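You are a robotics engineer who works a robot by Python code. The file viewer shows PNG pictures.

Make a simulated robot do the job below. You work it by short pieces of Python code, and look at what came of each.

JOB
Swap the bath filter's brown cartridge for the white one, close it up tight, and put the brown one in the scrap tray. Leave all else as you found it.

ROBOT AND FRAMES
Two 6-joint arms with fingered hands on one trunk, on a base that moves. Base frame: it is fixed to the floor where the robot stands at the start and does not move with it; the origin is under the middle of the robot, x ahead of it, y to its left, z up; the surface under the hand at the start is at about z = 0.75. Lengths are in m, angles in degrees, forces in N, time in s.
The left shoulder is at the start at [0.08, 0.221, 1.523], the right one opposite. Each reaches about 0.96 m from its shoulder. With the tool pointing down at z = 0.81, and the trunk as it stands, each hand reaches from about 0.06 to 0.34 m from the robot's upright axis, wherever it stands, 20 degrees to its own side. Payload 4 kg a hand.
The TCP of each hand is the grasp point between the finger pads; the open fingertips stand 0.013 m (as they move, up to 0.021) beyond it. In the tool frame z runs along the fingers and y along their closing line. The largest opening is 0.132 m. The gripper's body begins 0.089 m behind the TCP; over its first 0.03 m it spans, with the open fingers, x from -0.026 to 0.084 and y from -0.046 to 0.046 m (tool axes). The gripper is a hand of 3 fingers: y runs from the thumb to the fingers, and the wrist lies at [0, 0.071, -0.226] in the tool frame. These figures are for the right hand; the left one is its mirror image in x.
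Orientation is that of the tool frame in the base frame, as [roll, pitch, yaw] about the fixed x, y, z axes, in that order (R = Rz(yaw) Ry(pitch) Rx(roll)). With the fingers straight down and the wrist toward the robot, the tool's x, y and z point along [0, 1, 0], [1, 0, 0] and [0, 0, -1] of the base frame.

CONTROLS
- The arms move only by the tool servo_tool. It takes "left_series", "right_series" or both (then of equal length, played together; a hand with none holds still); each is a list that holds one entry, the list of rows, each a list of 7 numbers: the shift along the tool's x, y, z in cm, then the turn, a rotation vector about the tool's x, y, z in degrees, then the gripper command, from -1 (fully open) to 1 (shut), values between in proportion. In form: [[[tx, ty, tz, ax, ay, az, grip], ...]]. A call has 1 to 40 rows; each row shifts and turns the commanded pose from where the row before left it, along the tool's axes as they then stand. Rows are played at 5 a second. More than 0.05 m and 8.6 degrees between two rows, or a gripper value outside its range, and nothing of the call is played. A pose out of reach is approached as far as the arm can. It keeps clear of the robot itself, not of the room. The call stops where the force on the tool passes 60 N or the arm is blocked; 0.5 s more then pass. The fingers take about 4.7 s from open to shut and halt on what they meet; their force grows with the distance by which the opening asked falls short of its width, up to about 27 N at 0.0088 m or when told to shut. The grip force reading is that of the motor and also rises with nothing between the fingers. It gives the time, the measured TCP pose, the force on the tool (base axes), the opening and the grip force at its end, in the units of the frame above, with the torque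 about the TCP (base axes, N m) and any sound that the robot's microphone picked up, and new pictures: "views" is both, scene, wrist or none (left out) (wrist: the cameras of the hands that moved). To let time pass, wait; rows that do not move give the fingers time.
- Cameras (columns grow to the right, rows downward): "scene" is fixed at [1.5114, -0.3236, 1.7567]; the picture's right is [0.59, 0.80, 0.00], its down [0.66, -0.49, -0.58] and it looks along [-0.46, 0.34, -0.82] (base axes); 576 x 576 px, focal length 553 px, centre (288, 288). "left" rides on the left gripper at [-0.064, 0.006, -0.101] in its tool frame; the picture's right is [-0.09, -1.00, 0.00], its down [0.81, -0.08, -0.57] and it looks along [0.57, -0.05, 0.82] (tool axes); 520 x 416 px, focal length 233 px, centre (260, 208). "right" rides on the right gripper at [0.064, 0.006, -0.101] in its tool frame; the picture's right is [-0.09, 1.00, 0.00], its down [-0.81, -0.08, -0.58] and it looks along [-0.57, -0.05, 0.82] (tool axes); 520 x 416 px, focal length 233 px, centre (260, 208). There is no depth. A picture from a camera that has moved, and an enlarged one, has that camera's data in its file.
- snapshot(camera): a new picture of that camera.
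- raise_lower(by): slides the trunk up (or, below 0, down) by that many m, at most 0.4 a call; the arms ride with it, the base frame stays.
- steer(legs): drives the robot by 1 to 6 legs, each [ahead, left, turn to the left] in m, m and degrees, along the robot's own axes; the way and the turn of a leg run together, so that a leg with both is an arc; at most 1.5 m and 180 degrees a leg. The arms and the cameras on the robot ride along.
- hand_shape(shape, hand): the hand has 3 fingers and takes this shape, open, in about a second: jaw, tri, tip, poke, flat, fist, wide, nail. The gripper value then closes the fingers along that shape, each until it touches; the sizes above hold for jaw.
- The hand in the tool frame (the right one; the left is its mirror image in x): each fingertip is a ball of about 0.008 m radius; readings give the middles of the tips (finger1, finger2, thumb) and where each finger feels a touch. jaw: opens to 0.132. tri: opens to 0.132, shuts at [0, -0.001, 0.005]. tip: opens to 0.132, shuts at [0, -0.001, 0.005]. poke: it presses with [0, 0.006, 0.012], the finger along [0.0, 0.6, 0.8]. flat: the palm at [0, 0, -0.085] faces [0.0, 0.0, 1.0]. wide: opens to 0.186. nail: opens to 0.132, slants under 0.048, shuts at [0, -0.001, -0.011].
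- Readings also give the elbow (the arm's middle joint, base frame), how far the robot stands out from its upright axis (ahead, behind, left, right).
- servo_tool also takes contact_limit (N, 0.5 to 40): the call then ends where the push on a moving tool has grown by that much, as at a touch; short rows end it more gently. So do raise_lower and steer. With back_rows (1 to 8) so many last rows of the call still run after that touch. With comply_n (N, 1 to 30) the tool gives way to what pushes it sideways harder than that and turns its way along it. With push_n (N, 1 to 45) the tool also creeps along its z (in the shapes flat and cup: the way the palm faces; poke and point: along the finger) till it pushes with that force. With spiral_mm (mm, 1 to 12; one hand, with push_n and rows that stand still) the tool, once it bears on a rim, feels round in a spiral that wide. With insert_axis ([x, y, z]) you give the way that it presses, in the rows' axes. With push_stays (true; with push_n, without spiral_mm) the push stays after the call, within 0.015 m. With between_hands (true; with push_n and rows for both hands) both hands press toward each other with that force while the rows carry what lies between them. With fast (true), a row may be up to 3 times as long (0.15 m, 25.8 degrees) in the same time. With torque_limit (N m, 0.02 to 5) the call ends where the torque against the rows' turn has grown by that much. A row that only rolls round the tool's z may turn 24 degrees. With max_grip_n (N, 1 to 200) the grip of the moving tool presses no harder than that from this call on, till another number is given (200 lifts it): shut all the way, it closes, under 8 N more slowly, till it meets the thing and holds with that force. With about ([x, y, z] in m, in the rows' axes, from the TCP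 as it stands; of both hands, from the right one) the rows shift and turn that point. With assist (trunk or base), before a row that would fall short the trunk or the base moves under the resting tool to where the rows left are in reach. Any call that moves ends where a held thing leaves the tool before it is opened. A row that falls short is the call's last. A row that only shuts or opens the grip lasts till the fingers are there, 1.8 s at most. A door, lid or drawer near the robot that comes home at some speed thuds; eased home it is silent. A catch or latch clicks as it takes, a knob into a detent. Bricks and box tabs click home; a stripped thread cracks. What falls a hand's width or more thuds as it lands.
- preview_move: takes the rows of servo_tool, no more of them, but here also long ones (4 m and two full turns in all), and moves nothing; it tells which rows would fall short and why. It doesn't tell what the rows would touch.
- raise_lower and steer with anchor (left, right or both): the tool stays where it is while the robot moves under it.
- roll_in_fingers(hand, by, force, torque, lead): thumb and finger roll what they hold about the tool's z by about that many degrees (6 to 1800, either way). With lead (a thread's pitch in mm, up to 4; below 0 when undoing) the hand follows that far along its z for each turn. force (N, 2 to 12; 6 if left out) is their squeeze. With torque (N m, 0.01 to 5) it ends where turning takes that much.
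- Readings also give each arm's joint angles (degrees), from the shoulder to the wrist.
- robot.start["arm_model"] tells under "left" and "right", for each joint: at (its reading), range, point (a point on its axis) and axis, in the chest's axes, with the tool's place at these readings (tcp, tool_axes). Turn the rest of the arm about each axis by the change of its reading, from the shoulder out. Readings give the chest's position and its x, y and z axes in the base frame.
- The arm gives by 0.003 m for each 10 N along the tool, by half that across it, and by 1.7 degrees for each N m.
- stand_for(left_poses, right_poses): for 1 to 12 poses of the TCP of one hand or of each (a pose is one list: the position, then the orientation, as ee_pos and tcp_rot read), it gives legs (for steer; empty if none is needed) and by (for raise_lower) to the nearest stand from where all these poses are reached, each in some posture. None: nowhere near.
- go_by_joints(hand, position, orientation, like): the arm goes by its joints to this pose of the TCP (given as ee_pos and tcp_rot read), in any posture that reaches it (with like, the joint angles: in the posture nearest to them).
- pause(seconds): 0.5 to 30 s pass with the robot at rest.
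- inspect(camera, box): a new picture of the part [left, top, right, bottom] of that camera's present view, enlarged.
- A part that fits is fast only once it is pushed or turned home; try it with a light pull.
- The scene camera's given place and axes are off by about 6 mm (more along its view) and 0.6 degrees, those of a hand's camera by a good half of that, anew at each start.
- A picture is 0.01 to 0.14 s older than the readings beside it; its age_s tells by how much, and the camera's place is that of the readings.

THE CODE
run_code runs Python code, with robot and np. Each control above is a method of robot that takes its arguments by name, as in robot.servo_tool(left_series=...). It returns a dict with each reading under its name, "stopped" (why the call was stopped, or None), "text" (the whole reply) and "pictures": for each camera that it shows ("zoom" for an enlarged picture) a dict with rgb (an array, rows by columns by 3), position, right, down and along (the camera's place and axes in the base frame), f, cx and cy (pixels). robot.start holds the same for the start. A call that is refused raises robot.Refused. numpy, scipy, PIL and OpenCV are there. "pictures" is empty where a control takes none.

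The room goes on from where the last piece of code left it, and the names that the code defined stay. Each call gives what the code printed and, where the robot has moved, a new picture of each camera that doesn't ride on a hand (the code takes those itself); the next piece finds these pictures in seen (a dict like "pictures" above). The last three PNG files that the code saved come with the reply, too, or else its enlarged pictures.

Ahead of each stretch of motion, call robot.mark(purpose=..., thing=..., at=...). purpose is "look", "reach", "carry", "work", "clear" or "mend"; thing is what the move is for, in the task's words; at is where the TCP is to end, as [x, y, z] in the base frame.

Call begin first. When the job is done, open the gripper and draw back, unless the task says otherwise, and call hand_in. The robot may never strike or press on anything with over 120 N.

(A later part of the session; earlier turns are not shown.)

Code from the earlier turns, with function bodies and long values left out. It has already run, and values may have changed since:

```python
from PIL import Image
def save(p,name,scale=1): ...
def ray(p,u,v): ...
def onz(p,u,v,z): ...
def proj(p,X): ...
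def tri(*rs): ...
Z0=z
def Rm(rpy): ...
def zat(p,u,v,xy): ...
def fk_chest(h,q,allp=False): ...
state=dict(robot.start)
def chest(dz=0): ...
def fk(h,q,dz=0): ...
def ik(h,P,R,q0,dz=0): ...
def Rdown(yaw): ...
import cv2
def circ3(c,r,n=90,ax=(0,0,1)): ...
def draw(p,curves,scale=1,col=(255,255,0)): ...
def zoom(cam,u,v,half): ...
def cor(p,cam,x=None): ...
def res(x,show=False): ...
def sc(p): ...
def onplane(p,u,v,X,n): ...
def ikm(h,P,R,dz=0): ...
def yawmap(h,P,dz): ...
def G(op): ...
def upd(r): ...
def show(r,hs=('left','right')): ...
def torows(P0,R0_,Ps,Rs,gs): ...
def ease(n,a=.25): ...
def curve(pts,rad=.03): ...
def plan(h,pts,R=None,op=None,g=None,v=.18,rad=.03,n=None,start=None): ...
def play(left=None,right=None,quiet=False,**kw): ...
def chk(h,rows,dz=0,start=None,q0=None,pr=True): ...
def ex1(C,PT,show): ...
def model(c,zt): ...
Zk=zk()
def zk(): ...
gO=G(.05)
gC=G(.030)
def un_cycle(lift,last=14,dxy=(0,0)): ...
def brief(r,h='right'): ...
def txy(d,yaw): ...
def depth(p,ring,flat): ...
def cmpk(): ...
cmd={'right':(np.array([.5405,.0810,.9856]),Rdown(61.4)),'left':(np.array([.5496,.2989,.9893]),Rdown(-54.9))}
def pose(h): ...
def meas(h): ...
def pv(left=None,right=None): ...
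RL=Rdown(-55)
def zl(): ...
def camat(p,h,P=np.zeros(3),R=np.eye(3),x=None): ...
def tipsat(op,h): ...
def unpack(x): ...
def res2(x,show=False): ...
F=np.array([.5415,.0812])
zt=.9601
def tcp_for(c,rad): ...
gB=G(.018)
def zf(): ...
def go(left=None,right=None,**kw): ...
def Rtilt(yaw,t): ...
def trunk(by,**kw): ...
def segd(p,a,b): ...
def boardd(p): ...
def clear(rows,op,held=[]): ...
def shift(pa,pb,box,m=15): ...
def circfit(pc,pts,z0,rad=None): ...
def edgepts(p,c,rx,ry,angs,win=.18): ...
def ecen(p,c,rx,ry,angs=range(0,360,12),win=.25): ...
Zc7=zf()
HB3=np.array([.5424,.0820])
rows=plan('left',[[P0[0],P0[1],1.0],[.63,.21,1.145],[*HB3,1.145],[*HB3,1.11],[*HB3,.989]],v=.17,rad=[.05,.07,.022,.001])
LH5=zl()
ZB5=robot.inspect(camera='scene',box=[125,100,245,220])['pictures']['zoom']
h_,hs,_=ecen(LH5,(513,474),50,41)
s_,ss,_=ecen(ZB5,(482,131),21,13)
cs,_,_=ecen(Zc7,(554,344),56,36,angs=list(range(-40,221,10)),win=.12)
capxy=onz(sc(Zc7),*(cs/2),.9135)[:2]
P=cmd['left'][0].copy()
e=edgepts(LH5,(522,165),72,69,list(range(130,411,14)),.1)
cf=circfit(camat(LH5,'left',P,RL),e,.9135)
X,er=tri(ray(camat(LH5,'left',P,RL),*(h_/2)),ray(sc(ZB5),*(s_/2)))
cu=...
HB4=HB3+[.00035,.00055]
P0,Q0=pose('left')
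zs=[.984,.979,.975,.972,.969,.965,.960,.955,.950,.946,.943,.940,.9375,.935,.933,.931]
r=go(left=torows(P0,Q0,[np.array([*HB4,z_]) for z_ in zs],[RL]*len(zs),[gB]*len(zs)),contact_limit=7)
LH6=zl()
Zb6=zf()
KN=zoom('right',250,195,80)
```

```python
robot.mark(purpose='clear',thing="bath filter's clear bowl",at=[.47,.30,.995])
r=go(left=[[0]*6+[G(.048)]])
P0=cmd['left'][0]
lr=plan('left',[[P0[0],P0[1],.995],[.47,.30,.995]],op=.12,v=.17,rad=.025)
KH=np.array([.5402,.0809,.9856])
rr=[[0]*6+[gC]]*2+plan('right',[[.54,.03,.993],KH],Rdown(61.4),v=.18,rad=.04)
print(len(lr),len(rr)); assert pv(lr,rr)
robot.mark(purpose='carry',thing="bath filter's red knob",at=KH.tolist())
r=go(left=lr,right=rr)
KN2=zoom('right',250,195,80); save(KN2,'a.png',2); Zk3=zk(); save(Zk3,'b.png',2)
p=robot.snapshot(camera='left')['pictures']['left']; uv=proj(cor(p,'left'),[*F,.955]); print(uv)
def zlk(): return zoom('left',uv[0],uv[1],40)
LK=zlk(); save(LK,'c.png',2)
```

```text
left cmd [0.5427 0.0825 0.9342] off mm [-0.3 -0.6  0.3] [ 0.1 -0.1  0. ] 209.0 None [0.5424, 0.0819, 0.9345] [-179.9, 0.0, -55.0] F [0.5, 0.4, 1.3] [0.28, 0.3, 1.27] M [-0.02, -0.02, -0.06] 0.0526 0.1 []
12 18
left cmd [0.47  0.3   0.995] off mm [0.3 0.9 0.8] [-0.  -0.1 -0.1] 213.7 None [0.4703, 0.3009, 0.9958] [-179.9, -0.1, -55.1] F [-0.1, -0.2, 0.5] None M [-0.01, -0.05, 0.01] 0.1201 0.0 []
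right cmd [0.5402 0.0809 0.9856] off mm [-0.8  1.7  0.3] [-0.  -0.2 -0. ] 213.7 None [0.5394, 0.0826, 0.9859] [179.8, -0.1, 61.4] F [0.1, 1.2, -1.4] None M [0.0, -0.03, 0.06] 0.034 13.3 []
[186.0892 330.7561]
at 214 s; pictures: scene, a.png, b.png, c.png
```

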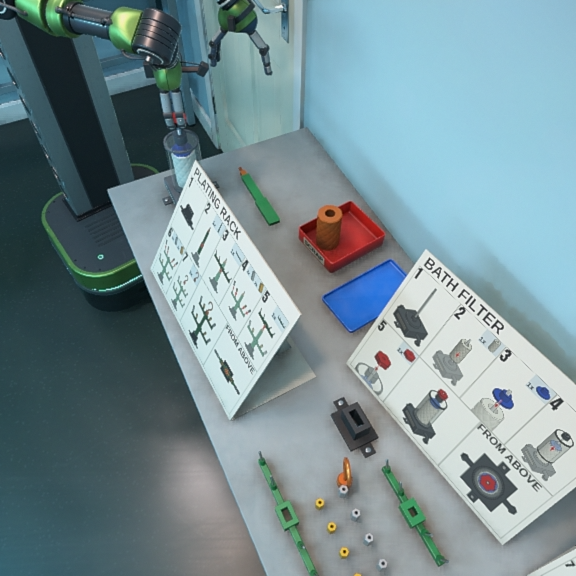

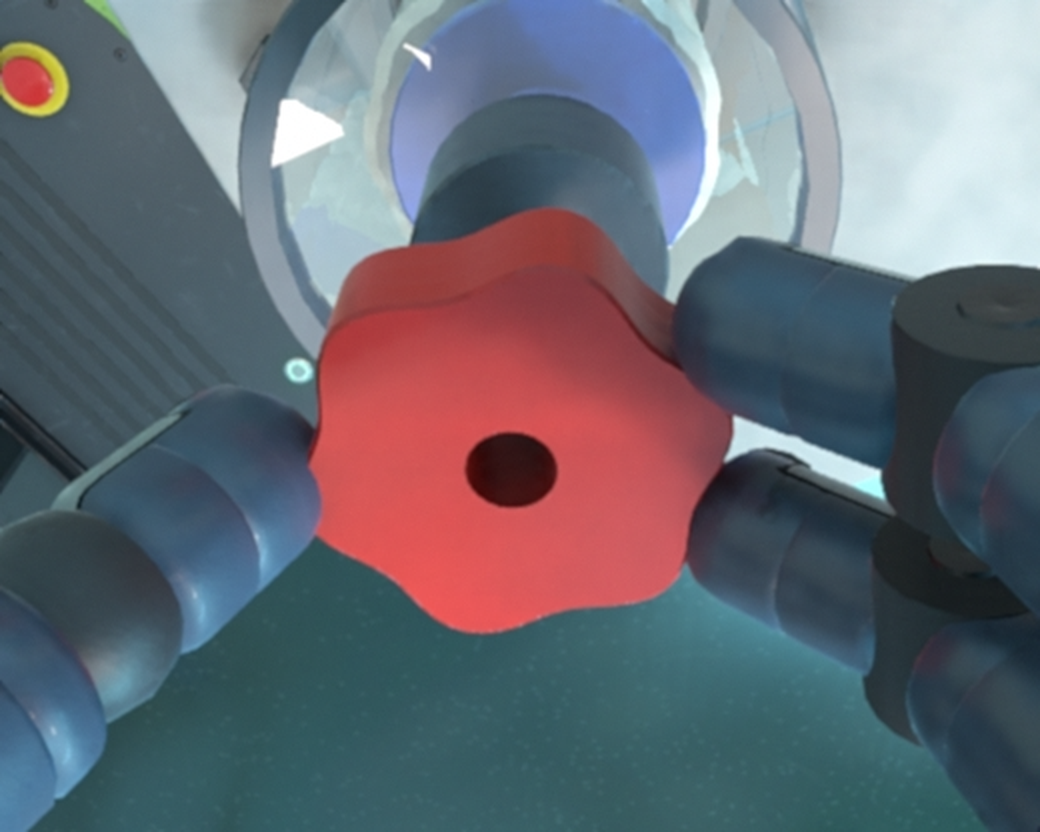

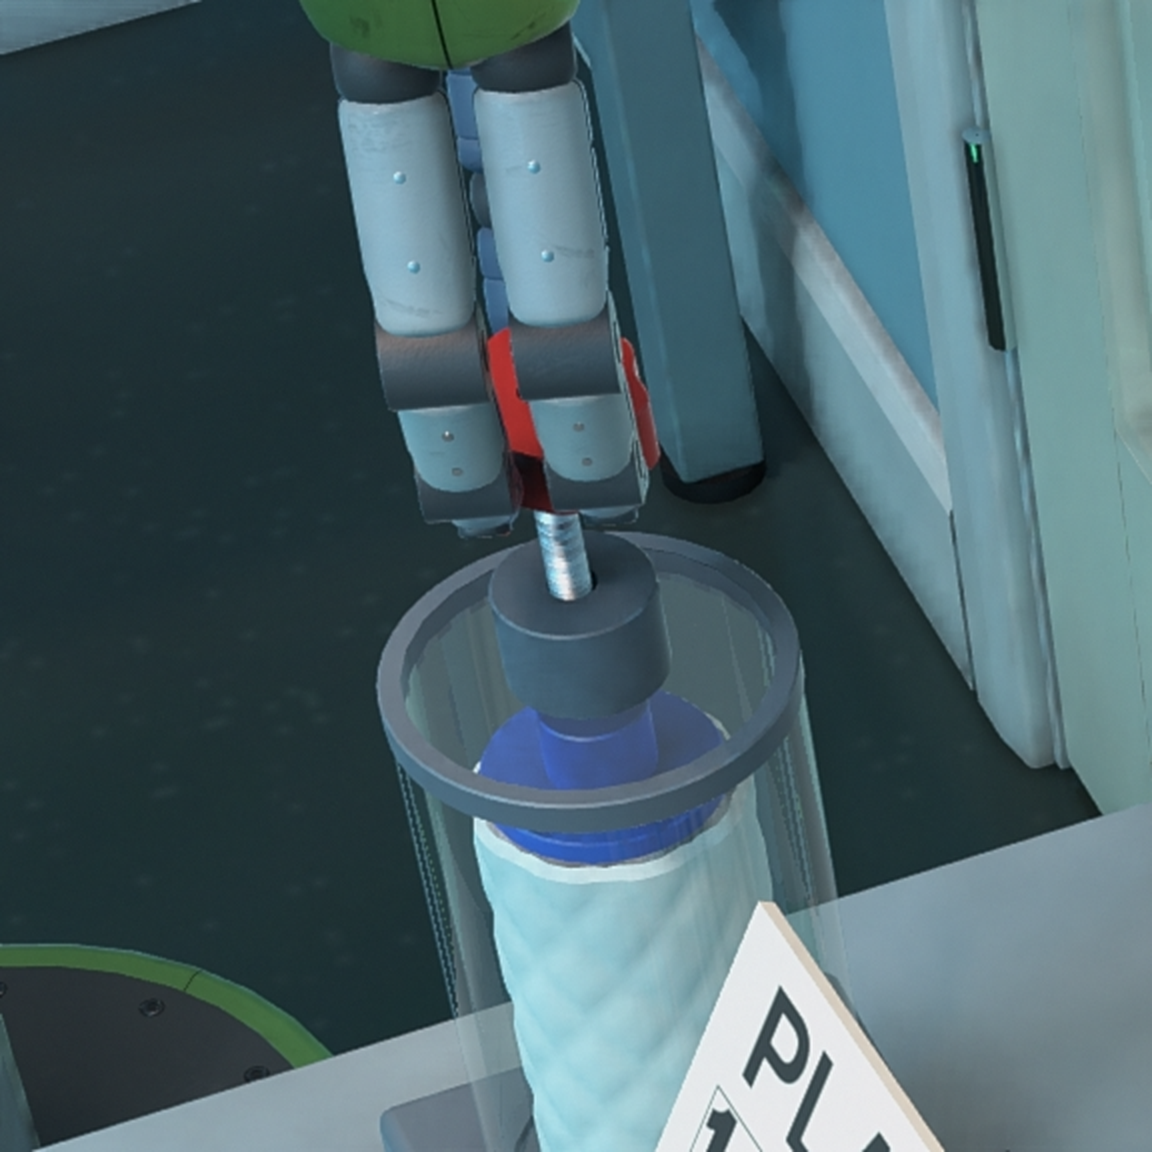

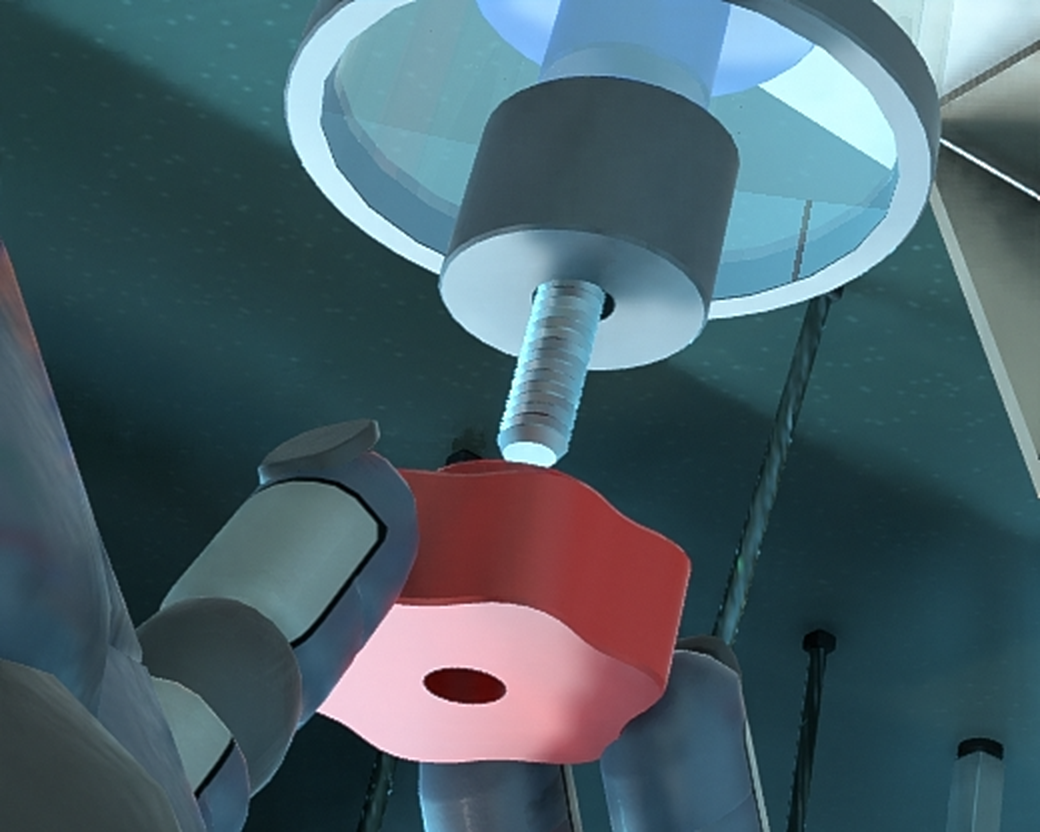

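```python
pl=camat(LK,'left',*cmd['left'])
o,d=ray(pl,529/2,454.5/2); T=np.array([*F,zt]); pl['position']=pl['position']+(T-o)-d*((T-o)@d); print('shift',pl['position']-o); PLK=pl
hl,_,_=ecen(LK,(465,686),41,18); hr,hs,er_=ecen(KN2,(511,470),46,37); print(hl,hr)
o,d=ray(pl,*(hl/2)); nrm=np.array([-d[1],d[0]]);nrm/=np.linalg.norm(nrm); X,_=zat(pl,*(hl/2),F); a=(X[:2]-F)@nrm; print('left: dir',nrm,a*1000,'z',X[2],'hub z',zat(pl,573/2,301/2,F)[0])
P,Q=pose('right'); pr=camat(KN2,'right',P+[0,0,.0005],Q)
e=edgepts(KN2,(540,262),127,116,list(range(200,371,10)),.08); cf=circfit(pr,e,.9416); print(cf)
K=onz(pr,*(hr/2),X[2]); dd=K[:2]-(cf[:2]-[.0002,.0006]); print('right cam: knob-rod',dd*1000,'tool',(Q.T@np.r_[dd,0])*1000,'knob in tool',Q.T@(K-P)*1000)
print(np.linalg.solve(np.array([nrm,Q[:2,1]]),[a,dd@Q[:2,1]])*1000)
cu=[circ3([*X[:2],X[2]+dz],r_) for dz,r_ in[(0,.0043),(0,.021),(-.0135,.021),(-.0185,.008)]]+[np.array([[*F,.92],[*F,.99]])]
Image.fromarray(draw(pl,cu,2)).save('a.png')
Image.fromarray(draw(pr,[circ3([*K[:2],K[2]+dz],r_) for dz,r_ in[(0,.0043),(0,.021),(-.0135,.021)]]+[circ3([*cf[:2],.9416],cf[2])],2)).save('b.png')
```

```text
shift [ 0.0008 -0.0002  0.001 ]
[464.6604 685.988 ] [511.4259 470.0661]
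left: dir [0.921  0.3896] -0.4478139192842127 z 0.9840414503903262 hub z [0.542  0.0814 0.942 ]
[0.5413 0.0803 0.0162]
right cam: knob-rod [-1.4374  1.499 ] tool [ 0.6281 -1.9795 -0.    ] knob in tool [ 0.0434 -0.5887  1.5585]
[-1.2588  1.8265]
at 214 s; pictures: a.png, b.png
```

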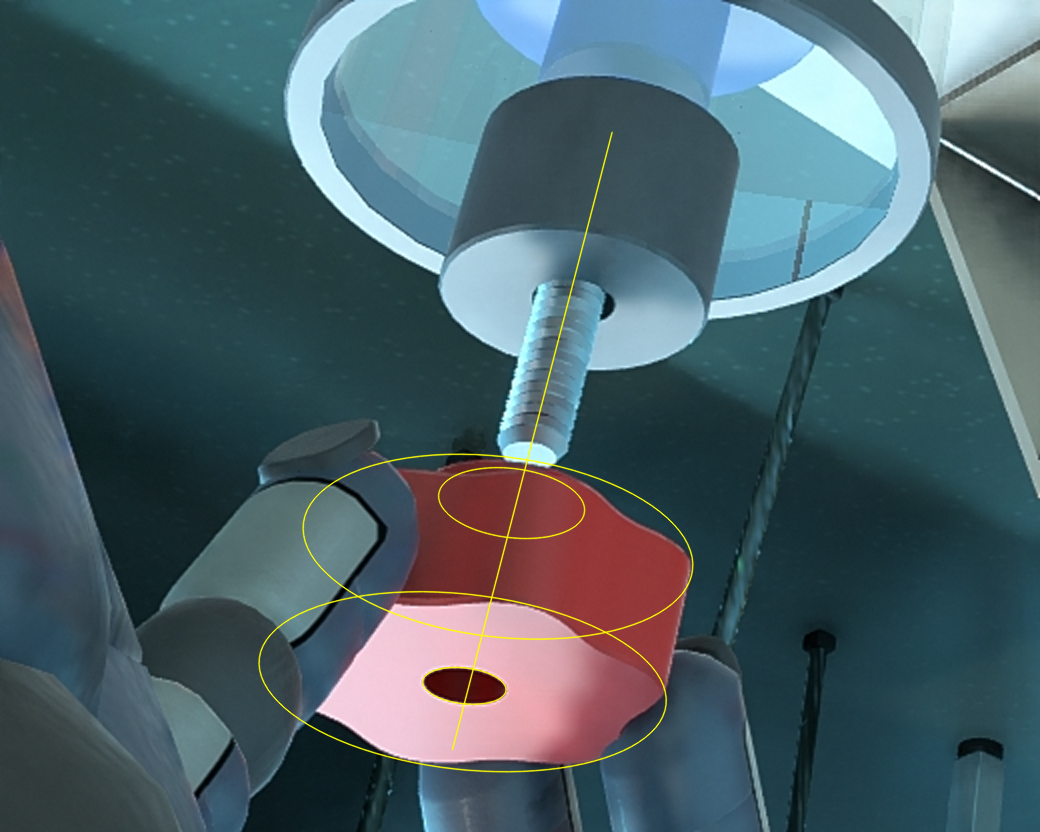

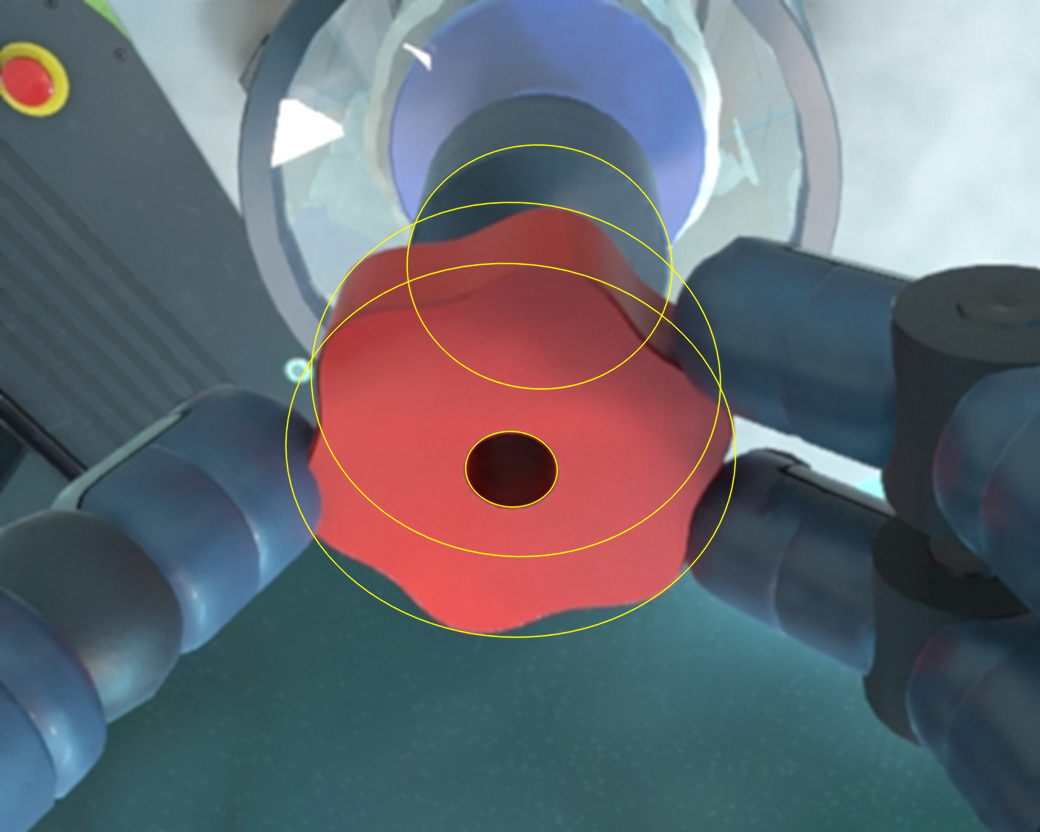

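```python
KH2=KH[:2]+[.0011,-.0014]
P0,Q0=pose('right'); zs=[.9835,.9815,.9795,.9775,.975,.972,.969,.967,.9655,.964,.9625]
robot.mark(purpose='carry',thing="bath filter's red knob",at=[*KH2.tolist(),.9655])
r=go(right=torows(P0,Q0,[np.array([*KH2,z_]) for z_ in zs],[Q0]*len(zs),[gC]*len(zs)),contact_limit=4)
KN3=zoom('right',250,195,80); save(KN3,'a.png',2); LK1=zlk(); save(LK1,'b.png',2)
```

```text
right cmd [0.5413 0.0795 0.965 ] off mm [ 0.5  1.9 -0. ] [ 0.  -0.1 -0. ] 216.6 stopped in row 11 (right hand): the force on the tool changed by as much as was asked; the commanded pose now lies on the row's line, as far along as the tool got [0.5418, 0.0814, 0.965] [179.9, -0.1, 61.4] F [-2.4, 0.1, 0.8] None M [0.0, 0.07, 0.01] 0.0338 11.7 ["stopped in row 11 (right hand): the force on the tool changed by as much as was asked; the commanded pose now lies on the row's line, as far along as the tool got"]
at 217 s; pictures: scene, a.png, b.png
```

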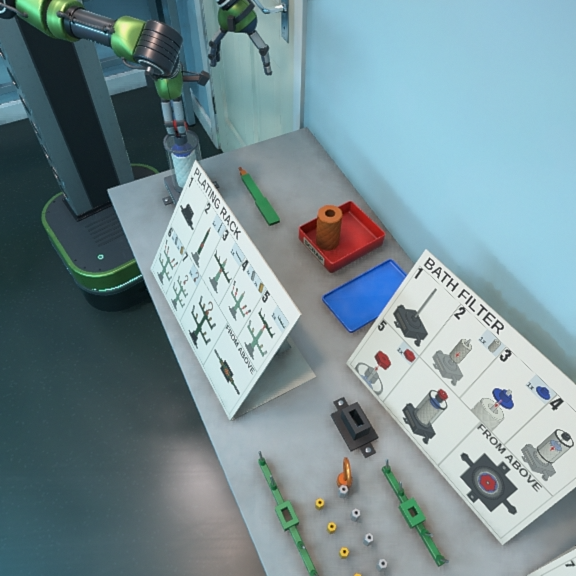

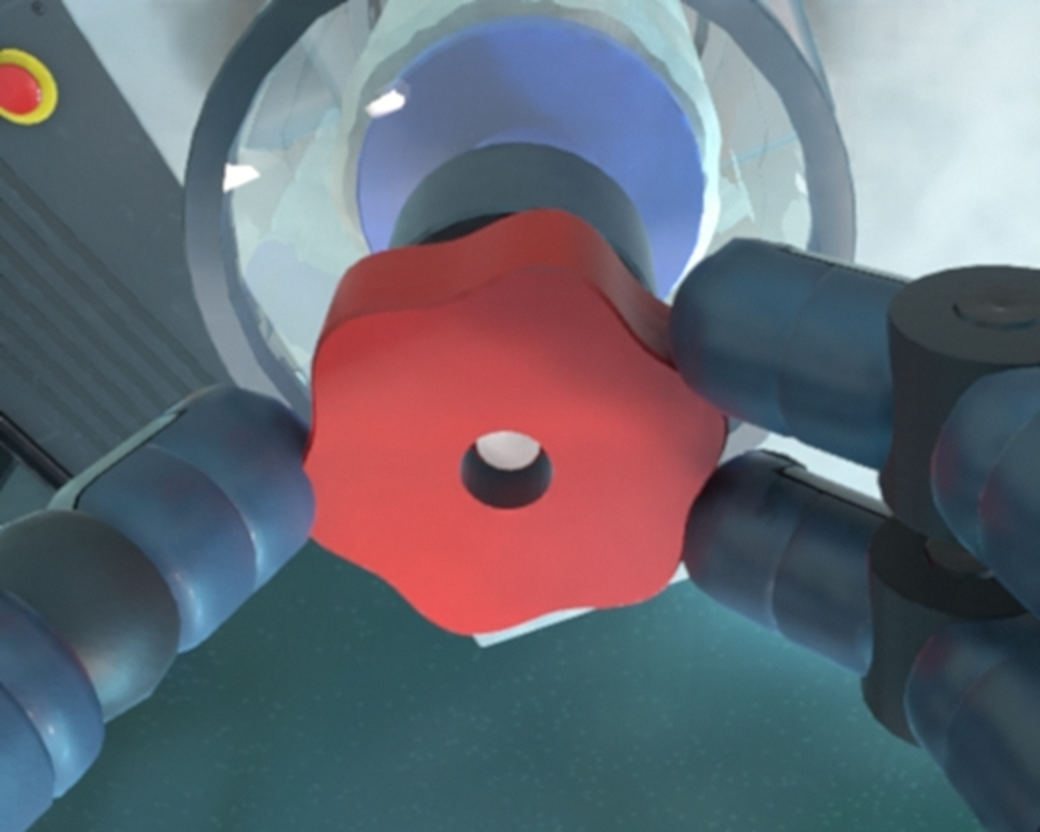

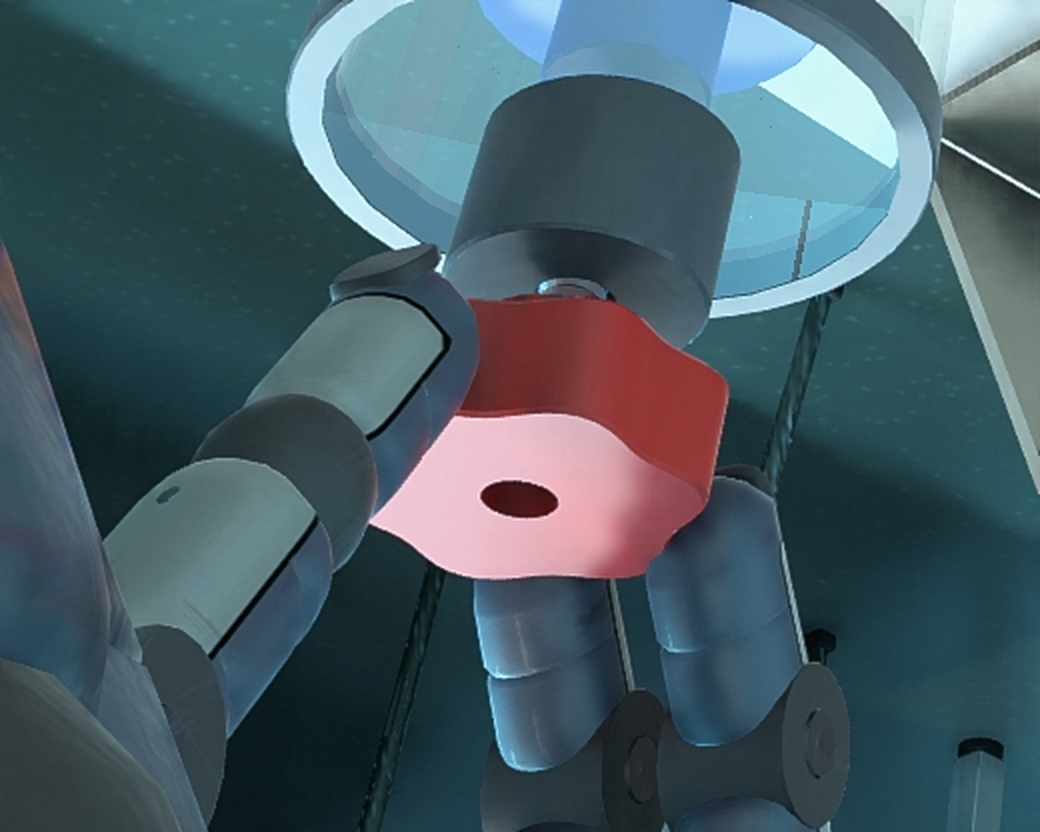

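```python
def knobz(p):
    im=np.asarray(p['rgb']).astype(int); sub=im[205:275,225:300]
    m=((sub[...,1]<70)&(sub[...,0]<150)).astype(np.uint8); n_,lab,stt,cen=cv2.connectedComponentsWithStats(m); best=None
    for i in range(1,n_):
        x,y,w_,h_,a=stt[i]
        if x>0 and y>0 and x+w_<75 and y+h_<70 and 30<w_<46: best=(225+x+w_/2,205+y+h_-9.6)
    return None if best is None else round((zat(PLK,*best,F)[0][2]-zt)*1000,2)
print(knobz(LK1))
robot.mark(purpose='work',thing="bath filter's red knob (screw on)",at=[.5408,.081,.9585])
d=txy([-.0006,-.0002],61.4)
r=go(right=[[d[0]*100,d[1]*100,.09,0,0,7,gC]]+[[0,0,0,0,0,a,gC] for a in(16,19,19,19,18,11)]); son=109
LK2=zlk(); print(knobz(LK2))
def on_cycle(down,push,g_=None):
    g_=gC if g_ is None else g_
    back=[[0]*6+[gO]]+[[0,0,0,0,0,-a,gO] for a in(16,24,24,24,24)]+[[0,0,(down-push)*100,0,0,-8,gO]]+[[0]*6+[g_]]
    return back,[[0,0,push*100,0,0,8,g_]]+[[0,0,0,0,0,a,g_] for a in(18,21,21,21,19,12)]
for i in range(2):
    if r['stopped']: break
    a,b=on_cycle(.0024 if i==0 else .00042,.001); r=go(right=a+b,max_grip_n=15); son+=120
    LK2=zlk(); print(knobz(LK2))
save(LK2,'a.png',2); save(zoom('right',250,195,80),'b.png',2)
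```

```text
4.81
right cmd [0.5407 0.0793 0.9641] off mm [0.3 2.1 0.7] [ 0.4 -0.   0.2] 218.4 None [0.541, 0.0814, 0.9648] [-179.7, 0.3, -47.4] F [-0.9, 1.9, 1.1] None M [0.06, 0.01, 0.04] 0.0338 13.2 []
4.54
right cmd [0.5407 0.0793 0.9617] off mm [0.6 1.7 1.1] [ 0.2 -0.2  0.4] 223.8 None [0.5413, 0.081, 0.9629] [-179.7, 0.0, -47.2] F [-1.2, 4.3, 1.0] None M [0.02, 0.01, 0.02] 0.035 14.6 []
4.19
right cmd [0.5407 0.0793 0.9613] off mm [0.2 2.1 1.7] [0.4 0.1 0.4] 230.2 None [0.5409, 0.0814, 0.963] [-179.8, 0.3, -47.2] F [-1.8, 5.1, 0.2] None M [-0.04, 0.0, 0.01] 0.035 15.1 []
3.75
at 230 s; pictures: scene, a.png, b.png
```

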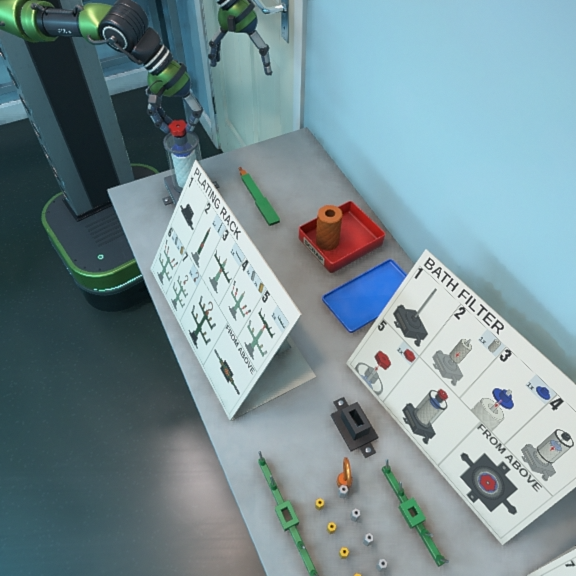

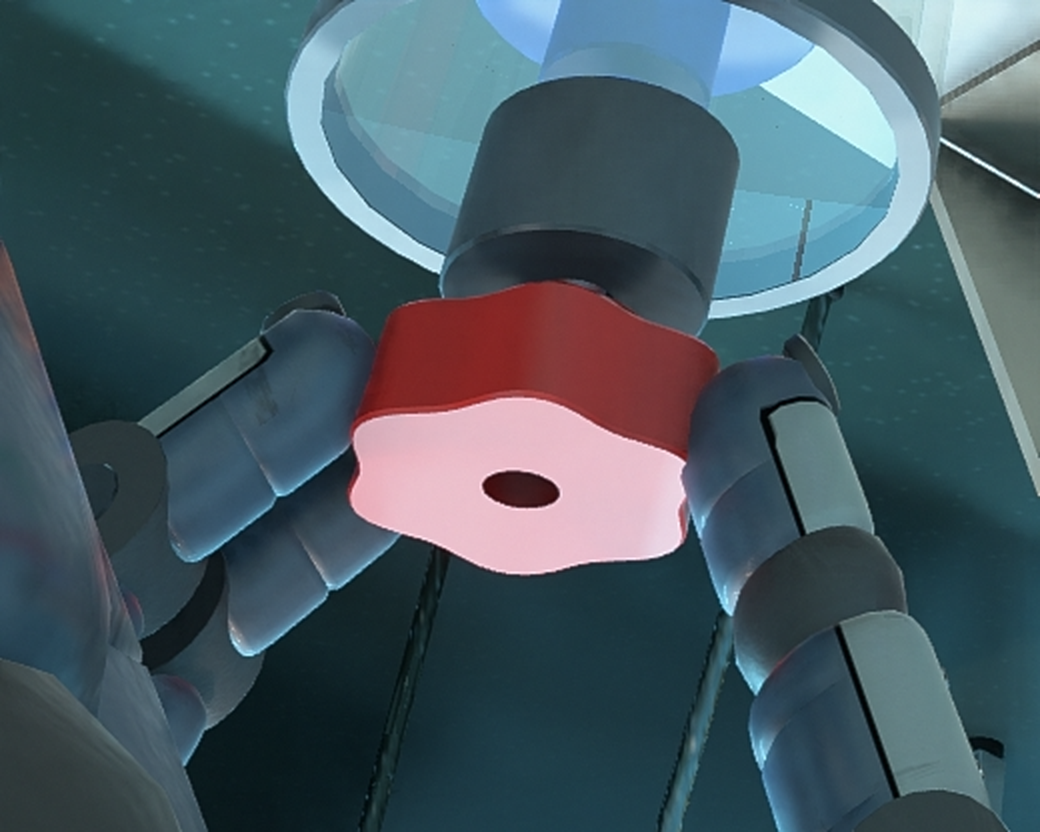

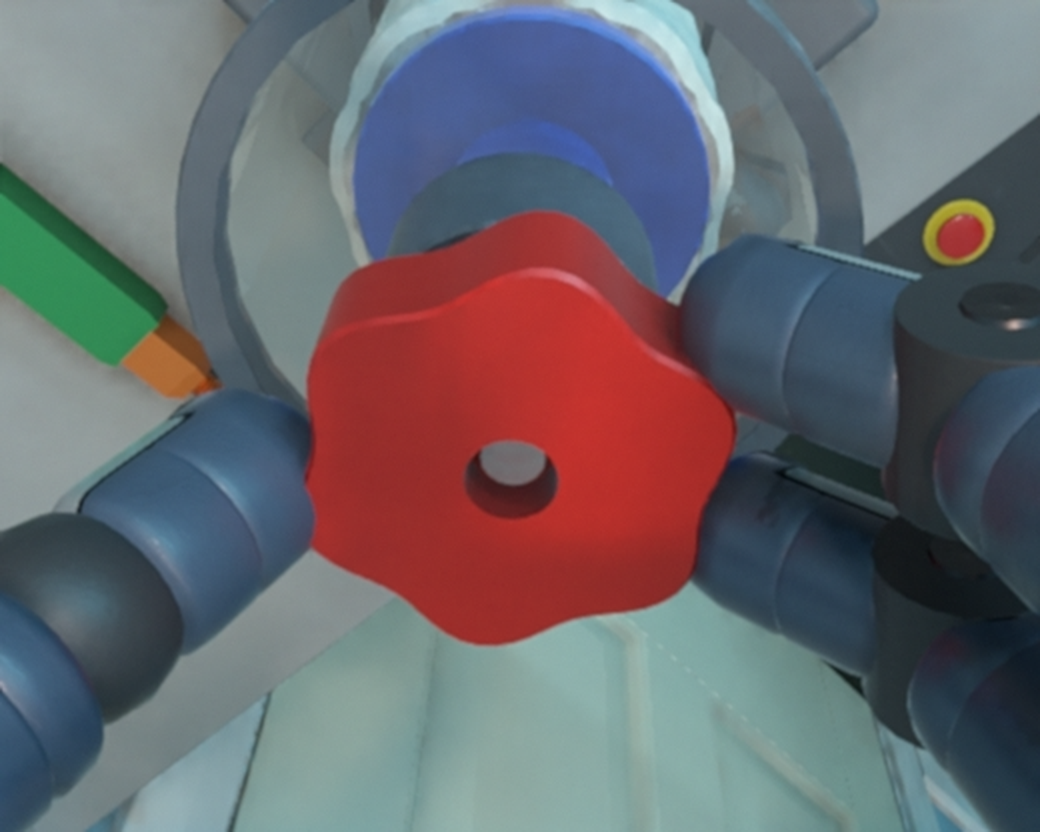

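```python
for i in range(4):
    a,b=on_cycle(.0005,.0004)
    if i==0: a[6][0],a[6][1]=[float(x) for x in txy([.0001,.0005],64.4)*100]
    a2,b2=on_cycle(.0005,.0004)
    r=go(right=a+b+a2+b2); son+=240
    LK2=zlk(); kz=knobz(LK2); print(kz)
    if r['stopped'] or abs(r['right_moment'][2])>.15 or (kz is not None and kz<.75): break
save(LK2,'a.png',2); save(zoom('right',250,195,80),'b.png',2); Zk2=zk(); print(shift(Zk,Zk2,(520,480,590,535)))
```

```text
right cmd [0.5408 0.0798 0.9603] off mm [-0.3  1.5 -0.2] [0.4 0.1 0.3] 241.6 None [0.5405, 0.0813, 0.9601] [-179.8, 0.3, -47.3] F [-0.4, 2.4, 0.0] None M [-0.01, 0.05, 0.05] 0.0353 15.0 []
3.11
right cmd [0.5408 0.0798 0.9593] off mm [-1.2  0.2  0.3] [ 0.4 -0.1  0.3] 252.0 None [0.5396, 0.08, 0.9596] [-179.7, 0.2, -47.3] F [-0.9, 3.6, 0.4] None M [-0.04, 0.02, 0.05] 0.0349 14.6 []
2.17
right cmd [0.5408 0.0798 0.9583] off mm [-0.3  2.1 -1. ] [ 0.4 -0.   0.4] 262.6 None [0.5405, 0.0819, 0.9573] [-179.7, 0.3, -47.2] F [-1.2, 3.3, -0.5] None M [-0.04, 0.06, 0.0] 0.0356 14.5 []
1.33
right cmd [0.5408 0.0798 0.9573] off mm [ 1.4  1.7 -1.2] [ 0.4 -0.1  0.5] 272.9 None [0.5422, 0.0815, 0.9561] [-179.7, 0.2, -47.1] F [-0.7, 3.5, -0.2] None M [0.01, 0.05, 0.05] 0.0347 13.8 []
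0.46
[ 0.375  -0.875   0.8901]
at 273 s; pictures: scene, a.png, b.png
```

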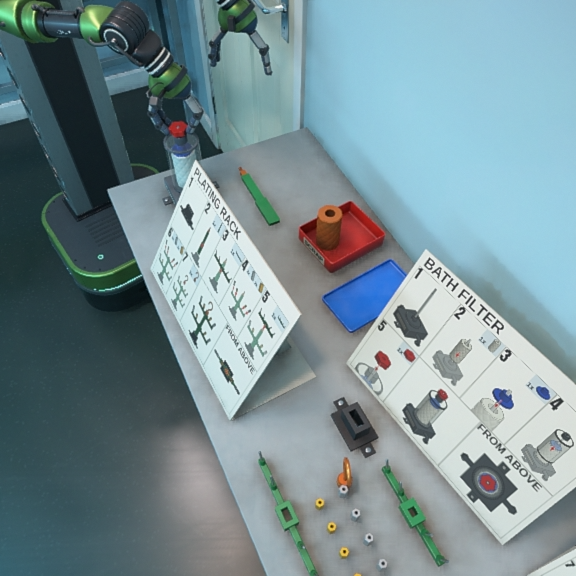

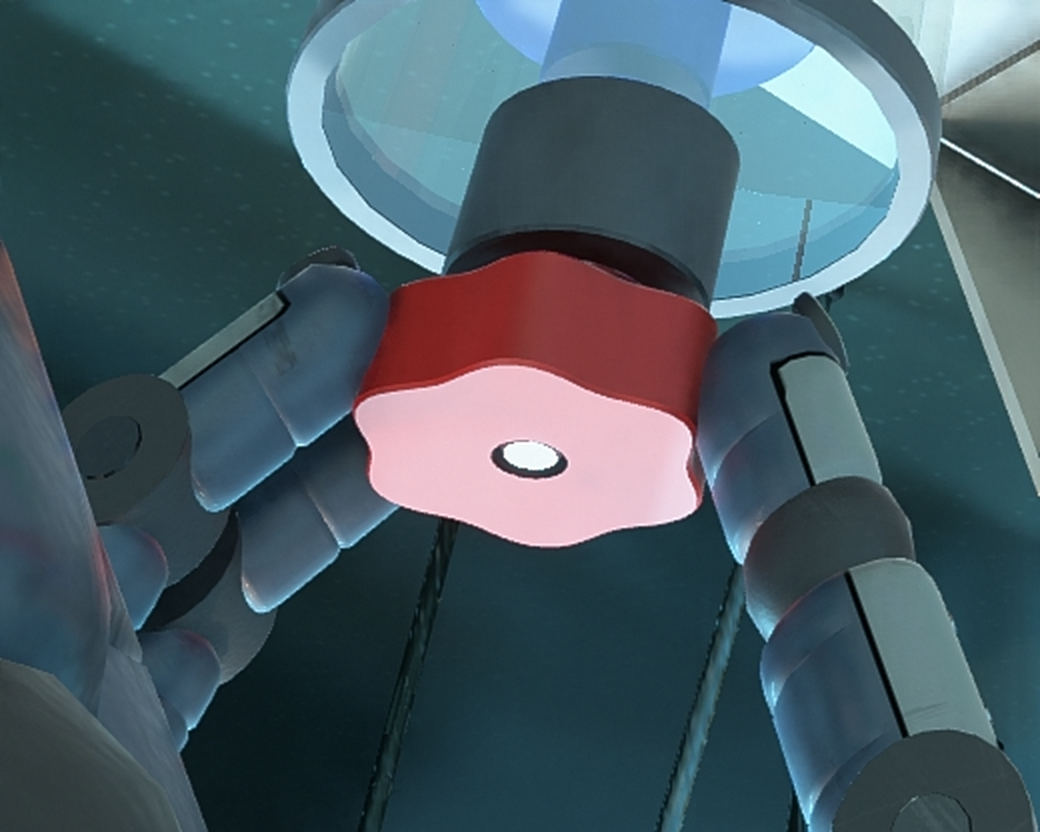

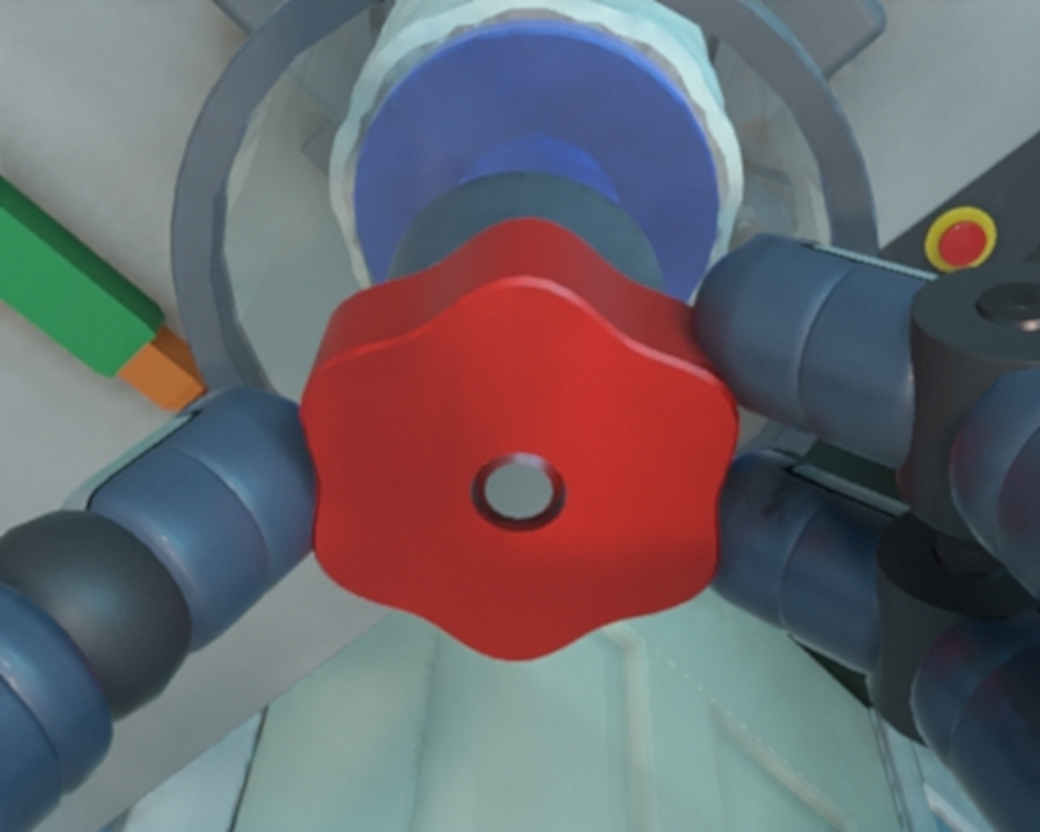

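```python
gT=G(.026)
a,b=on_cycle(.0002,.0,gT)
r=go(right=a,max_grip_n=25)
r=go(right=[[0,0,.001,0,0,6,gT]]*20,torque_limit=.35); print(r['text'])
LK2=zlk(); print(knobz(LK2)); save(LK2,'a.png',2); KT=zoom('right',250,195,80); save(KT,'b.png',2)
```

```text
right cmd [0.5408 0.0798 0.9571] off mm [-0.8  0.  -1.9] [-0.1  0.   0.2] 277.4 None [0.54, 0.0798, 0.9552] [180.0, 0.1, 72.6] F [-2.4, 0.2, 0.1] None M [-0.02, -0.05, 0.05] 0.0361 24.9 []
right cmd [0.5408 0.0798 0.9569] off mm [ 1.1  1.9 -0.4] [-0.1 -0.1  0.2] 281.9 None [0.5419, 0.0817, 0.9565] [180.0, -0.2, -47.4] F [-0.6, 4.2, 0.5] None M [0.0, 0.07, 0.04] 0.0363 25.0 []
time_s: 281.9
left_ee_pos: [0.4701, 0.3012, 0.9957]
left_tcp_rot: [-179.9, -0.1, -55.1]
left_force: [-1.0, 0.4, 0.6]
left_moment: [0.0, 0.01, 0.01]
left_opening: 0.1201
left_gripper_force: 0.2
left_shape: jaw
left_fingertips: [[-0.0114, 0.068, 0.0057], [0.0117, 0.0688, 0.005], [0.0004, -0.0686, 0.0047]]
left_joint angles: [6.5, -6.4, 0.0, 115.7, -18.7, -73.5, -152.1]
left_elbow: [0.0742, 0.2184, 1.1434]
right_ee_pos: [0.5419, 0.0817, 0.9565]
right_tcp_rot: [180.0, -0.2, -47.4]
right_force: [-0.6, 4.2, 0.5]
right_moment: [0.0, 0.07, 0.04]
right_opening: 0.0363
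right_gripper_force: 25.0
right_shape: jaw
right_fingertips: [[0.0124, 0.0245, 0.0053], [-0.012, 0.0227, 0.0043], [0.0004, -0.0249, 0.0026]]
right_touch: [[0.0089, 0.0196, 0.0052], [-0.0092, 0.0183, 0.004], [0.0014, -0.0206, 0.0026]]
right_joint angles: [-32.0, 15.3, 0.0, 83.1, 7.8, -59.0, 167.6]
right_elbow: [0.1954, -0.1486, 1.1693]
right joints allow a turn about the tool's z of: [0.0, -120.0]
trunk travel left (down, up): [-0.775, 0.065]
robot x, y, heading: [-0.0017, -0.0003, -0.1]
stands out: [0.604, 0.29, 0.376, 0.317]
chest position: [0.0044, 0.0032, 1.5221]
chest axes: [[1.0, 0.0, -0.002], [0.0, 1.0, -0.0015], [0.002, 0.0015, 1.0]]
0.03
at 282 s; pictures: scene, a.png, b.png
```

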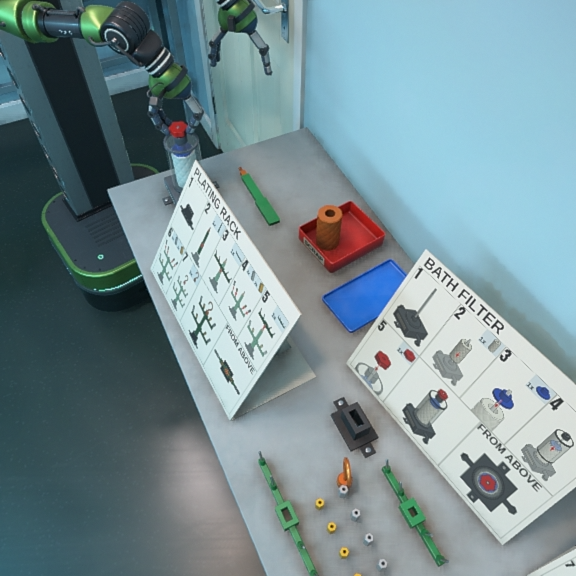

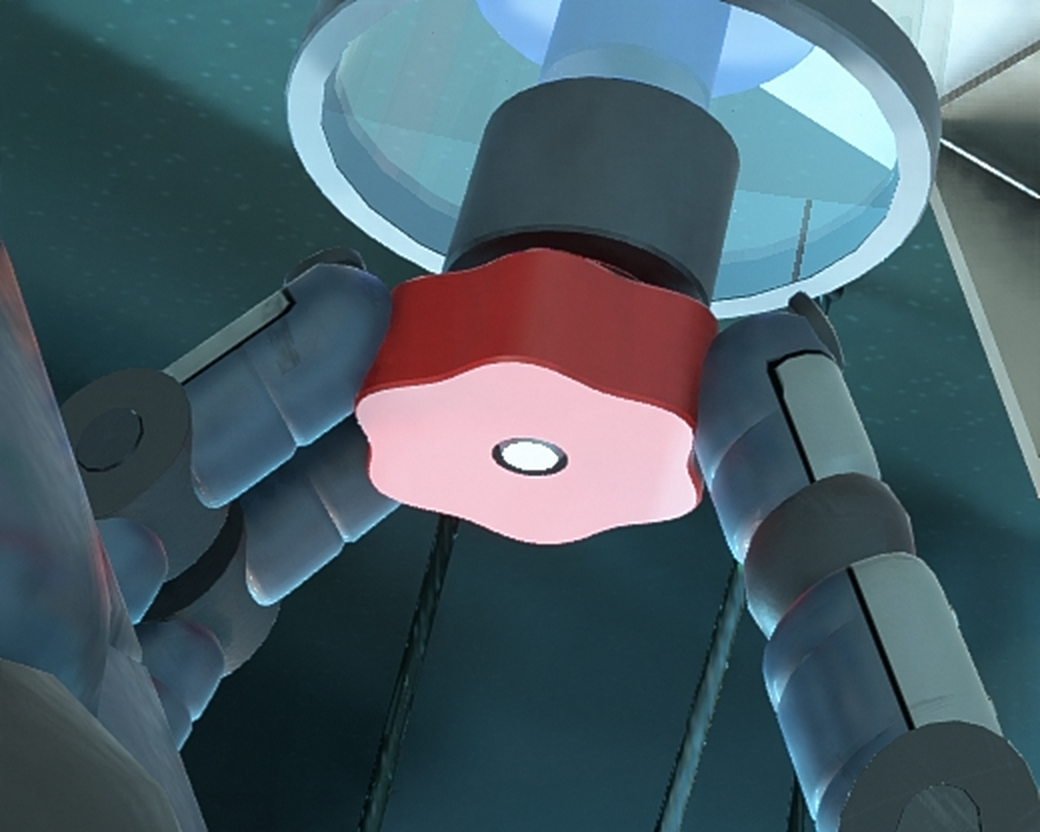

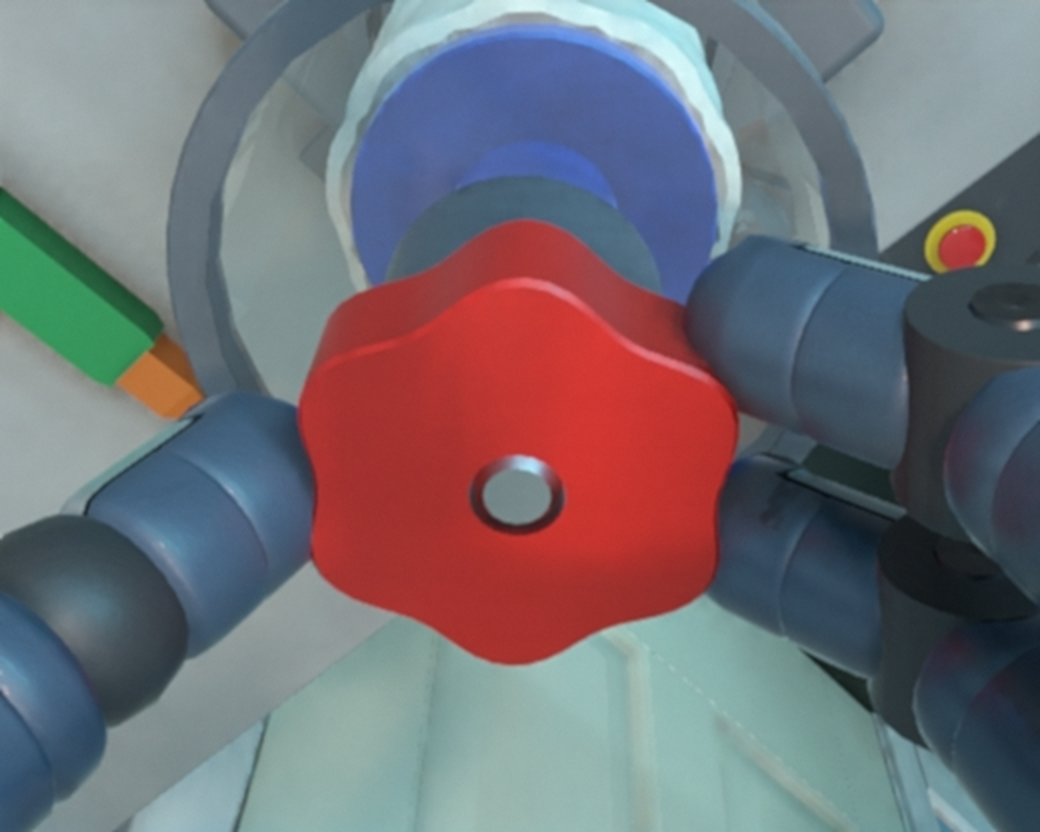

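```python
a,b=on_cycle(.0001,.0,gT)
r=go(right=a,max_grip_n=25)
r=go(right=[[0,0,.001,0,0,6,gT]]*20,torque_limit=.35)
LK2=zlk(); print(knobz(LK2)); save(LK2,'a.png',2); KT2=zoom('right',250,195,80); save(KT2,'b.png',2)
```

```text
right cmd [0.5408 0.0798 0.9568] off mm [-0.1 -1.1 -0.3] [-0.  -0.1  0.2] 286.5 None [0.5407, 0.0787, 0.9565] [179.9, 0.0, 72.6] F [-1.3, -0.3, 0.6] None M [-0.01, -0.05, 0.06] 0.0358 24.7 []
right cmd [0.5408 0.0798 0.9567] off mm [-1.8  2.3 -0.1] [-0.  0.  0.] 290.7 stopped in row 16 (right hand): the torque grew by the amount asked; the commanded pose is now the measured one [0.539, 0.0821, 0.9566] [180.0, 0.0, -15.2] F [-1.5, 2.8, 0.5] None M [-0.08, -0.01, 0.21] 0.0354 24.9 ['stopped in row 16 (right hand): the torque grew by the amount asked; the commanded pose is now the measured one']
None
at 291 s; pictures: scene, a.png, b.png
```

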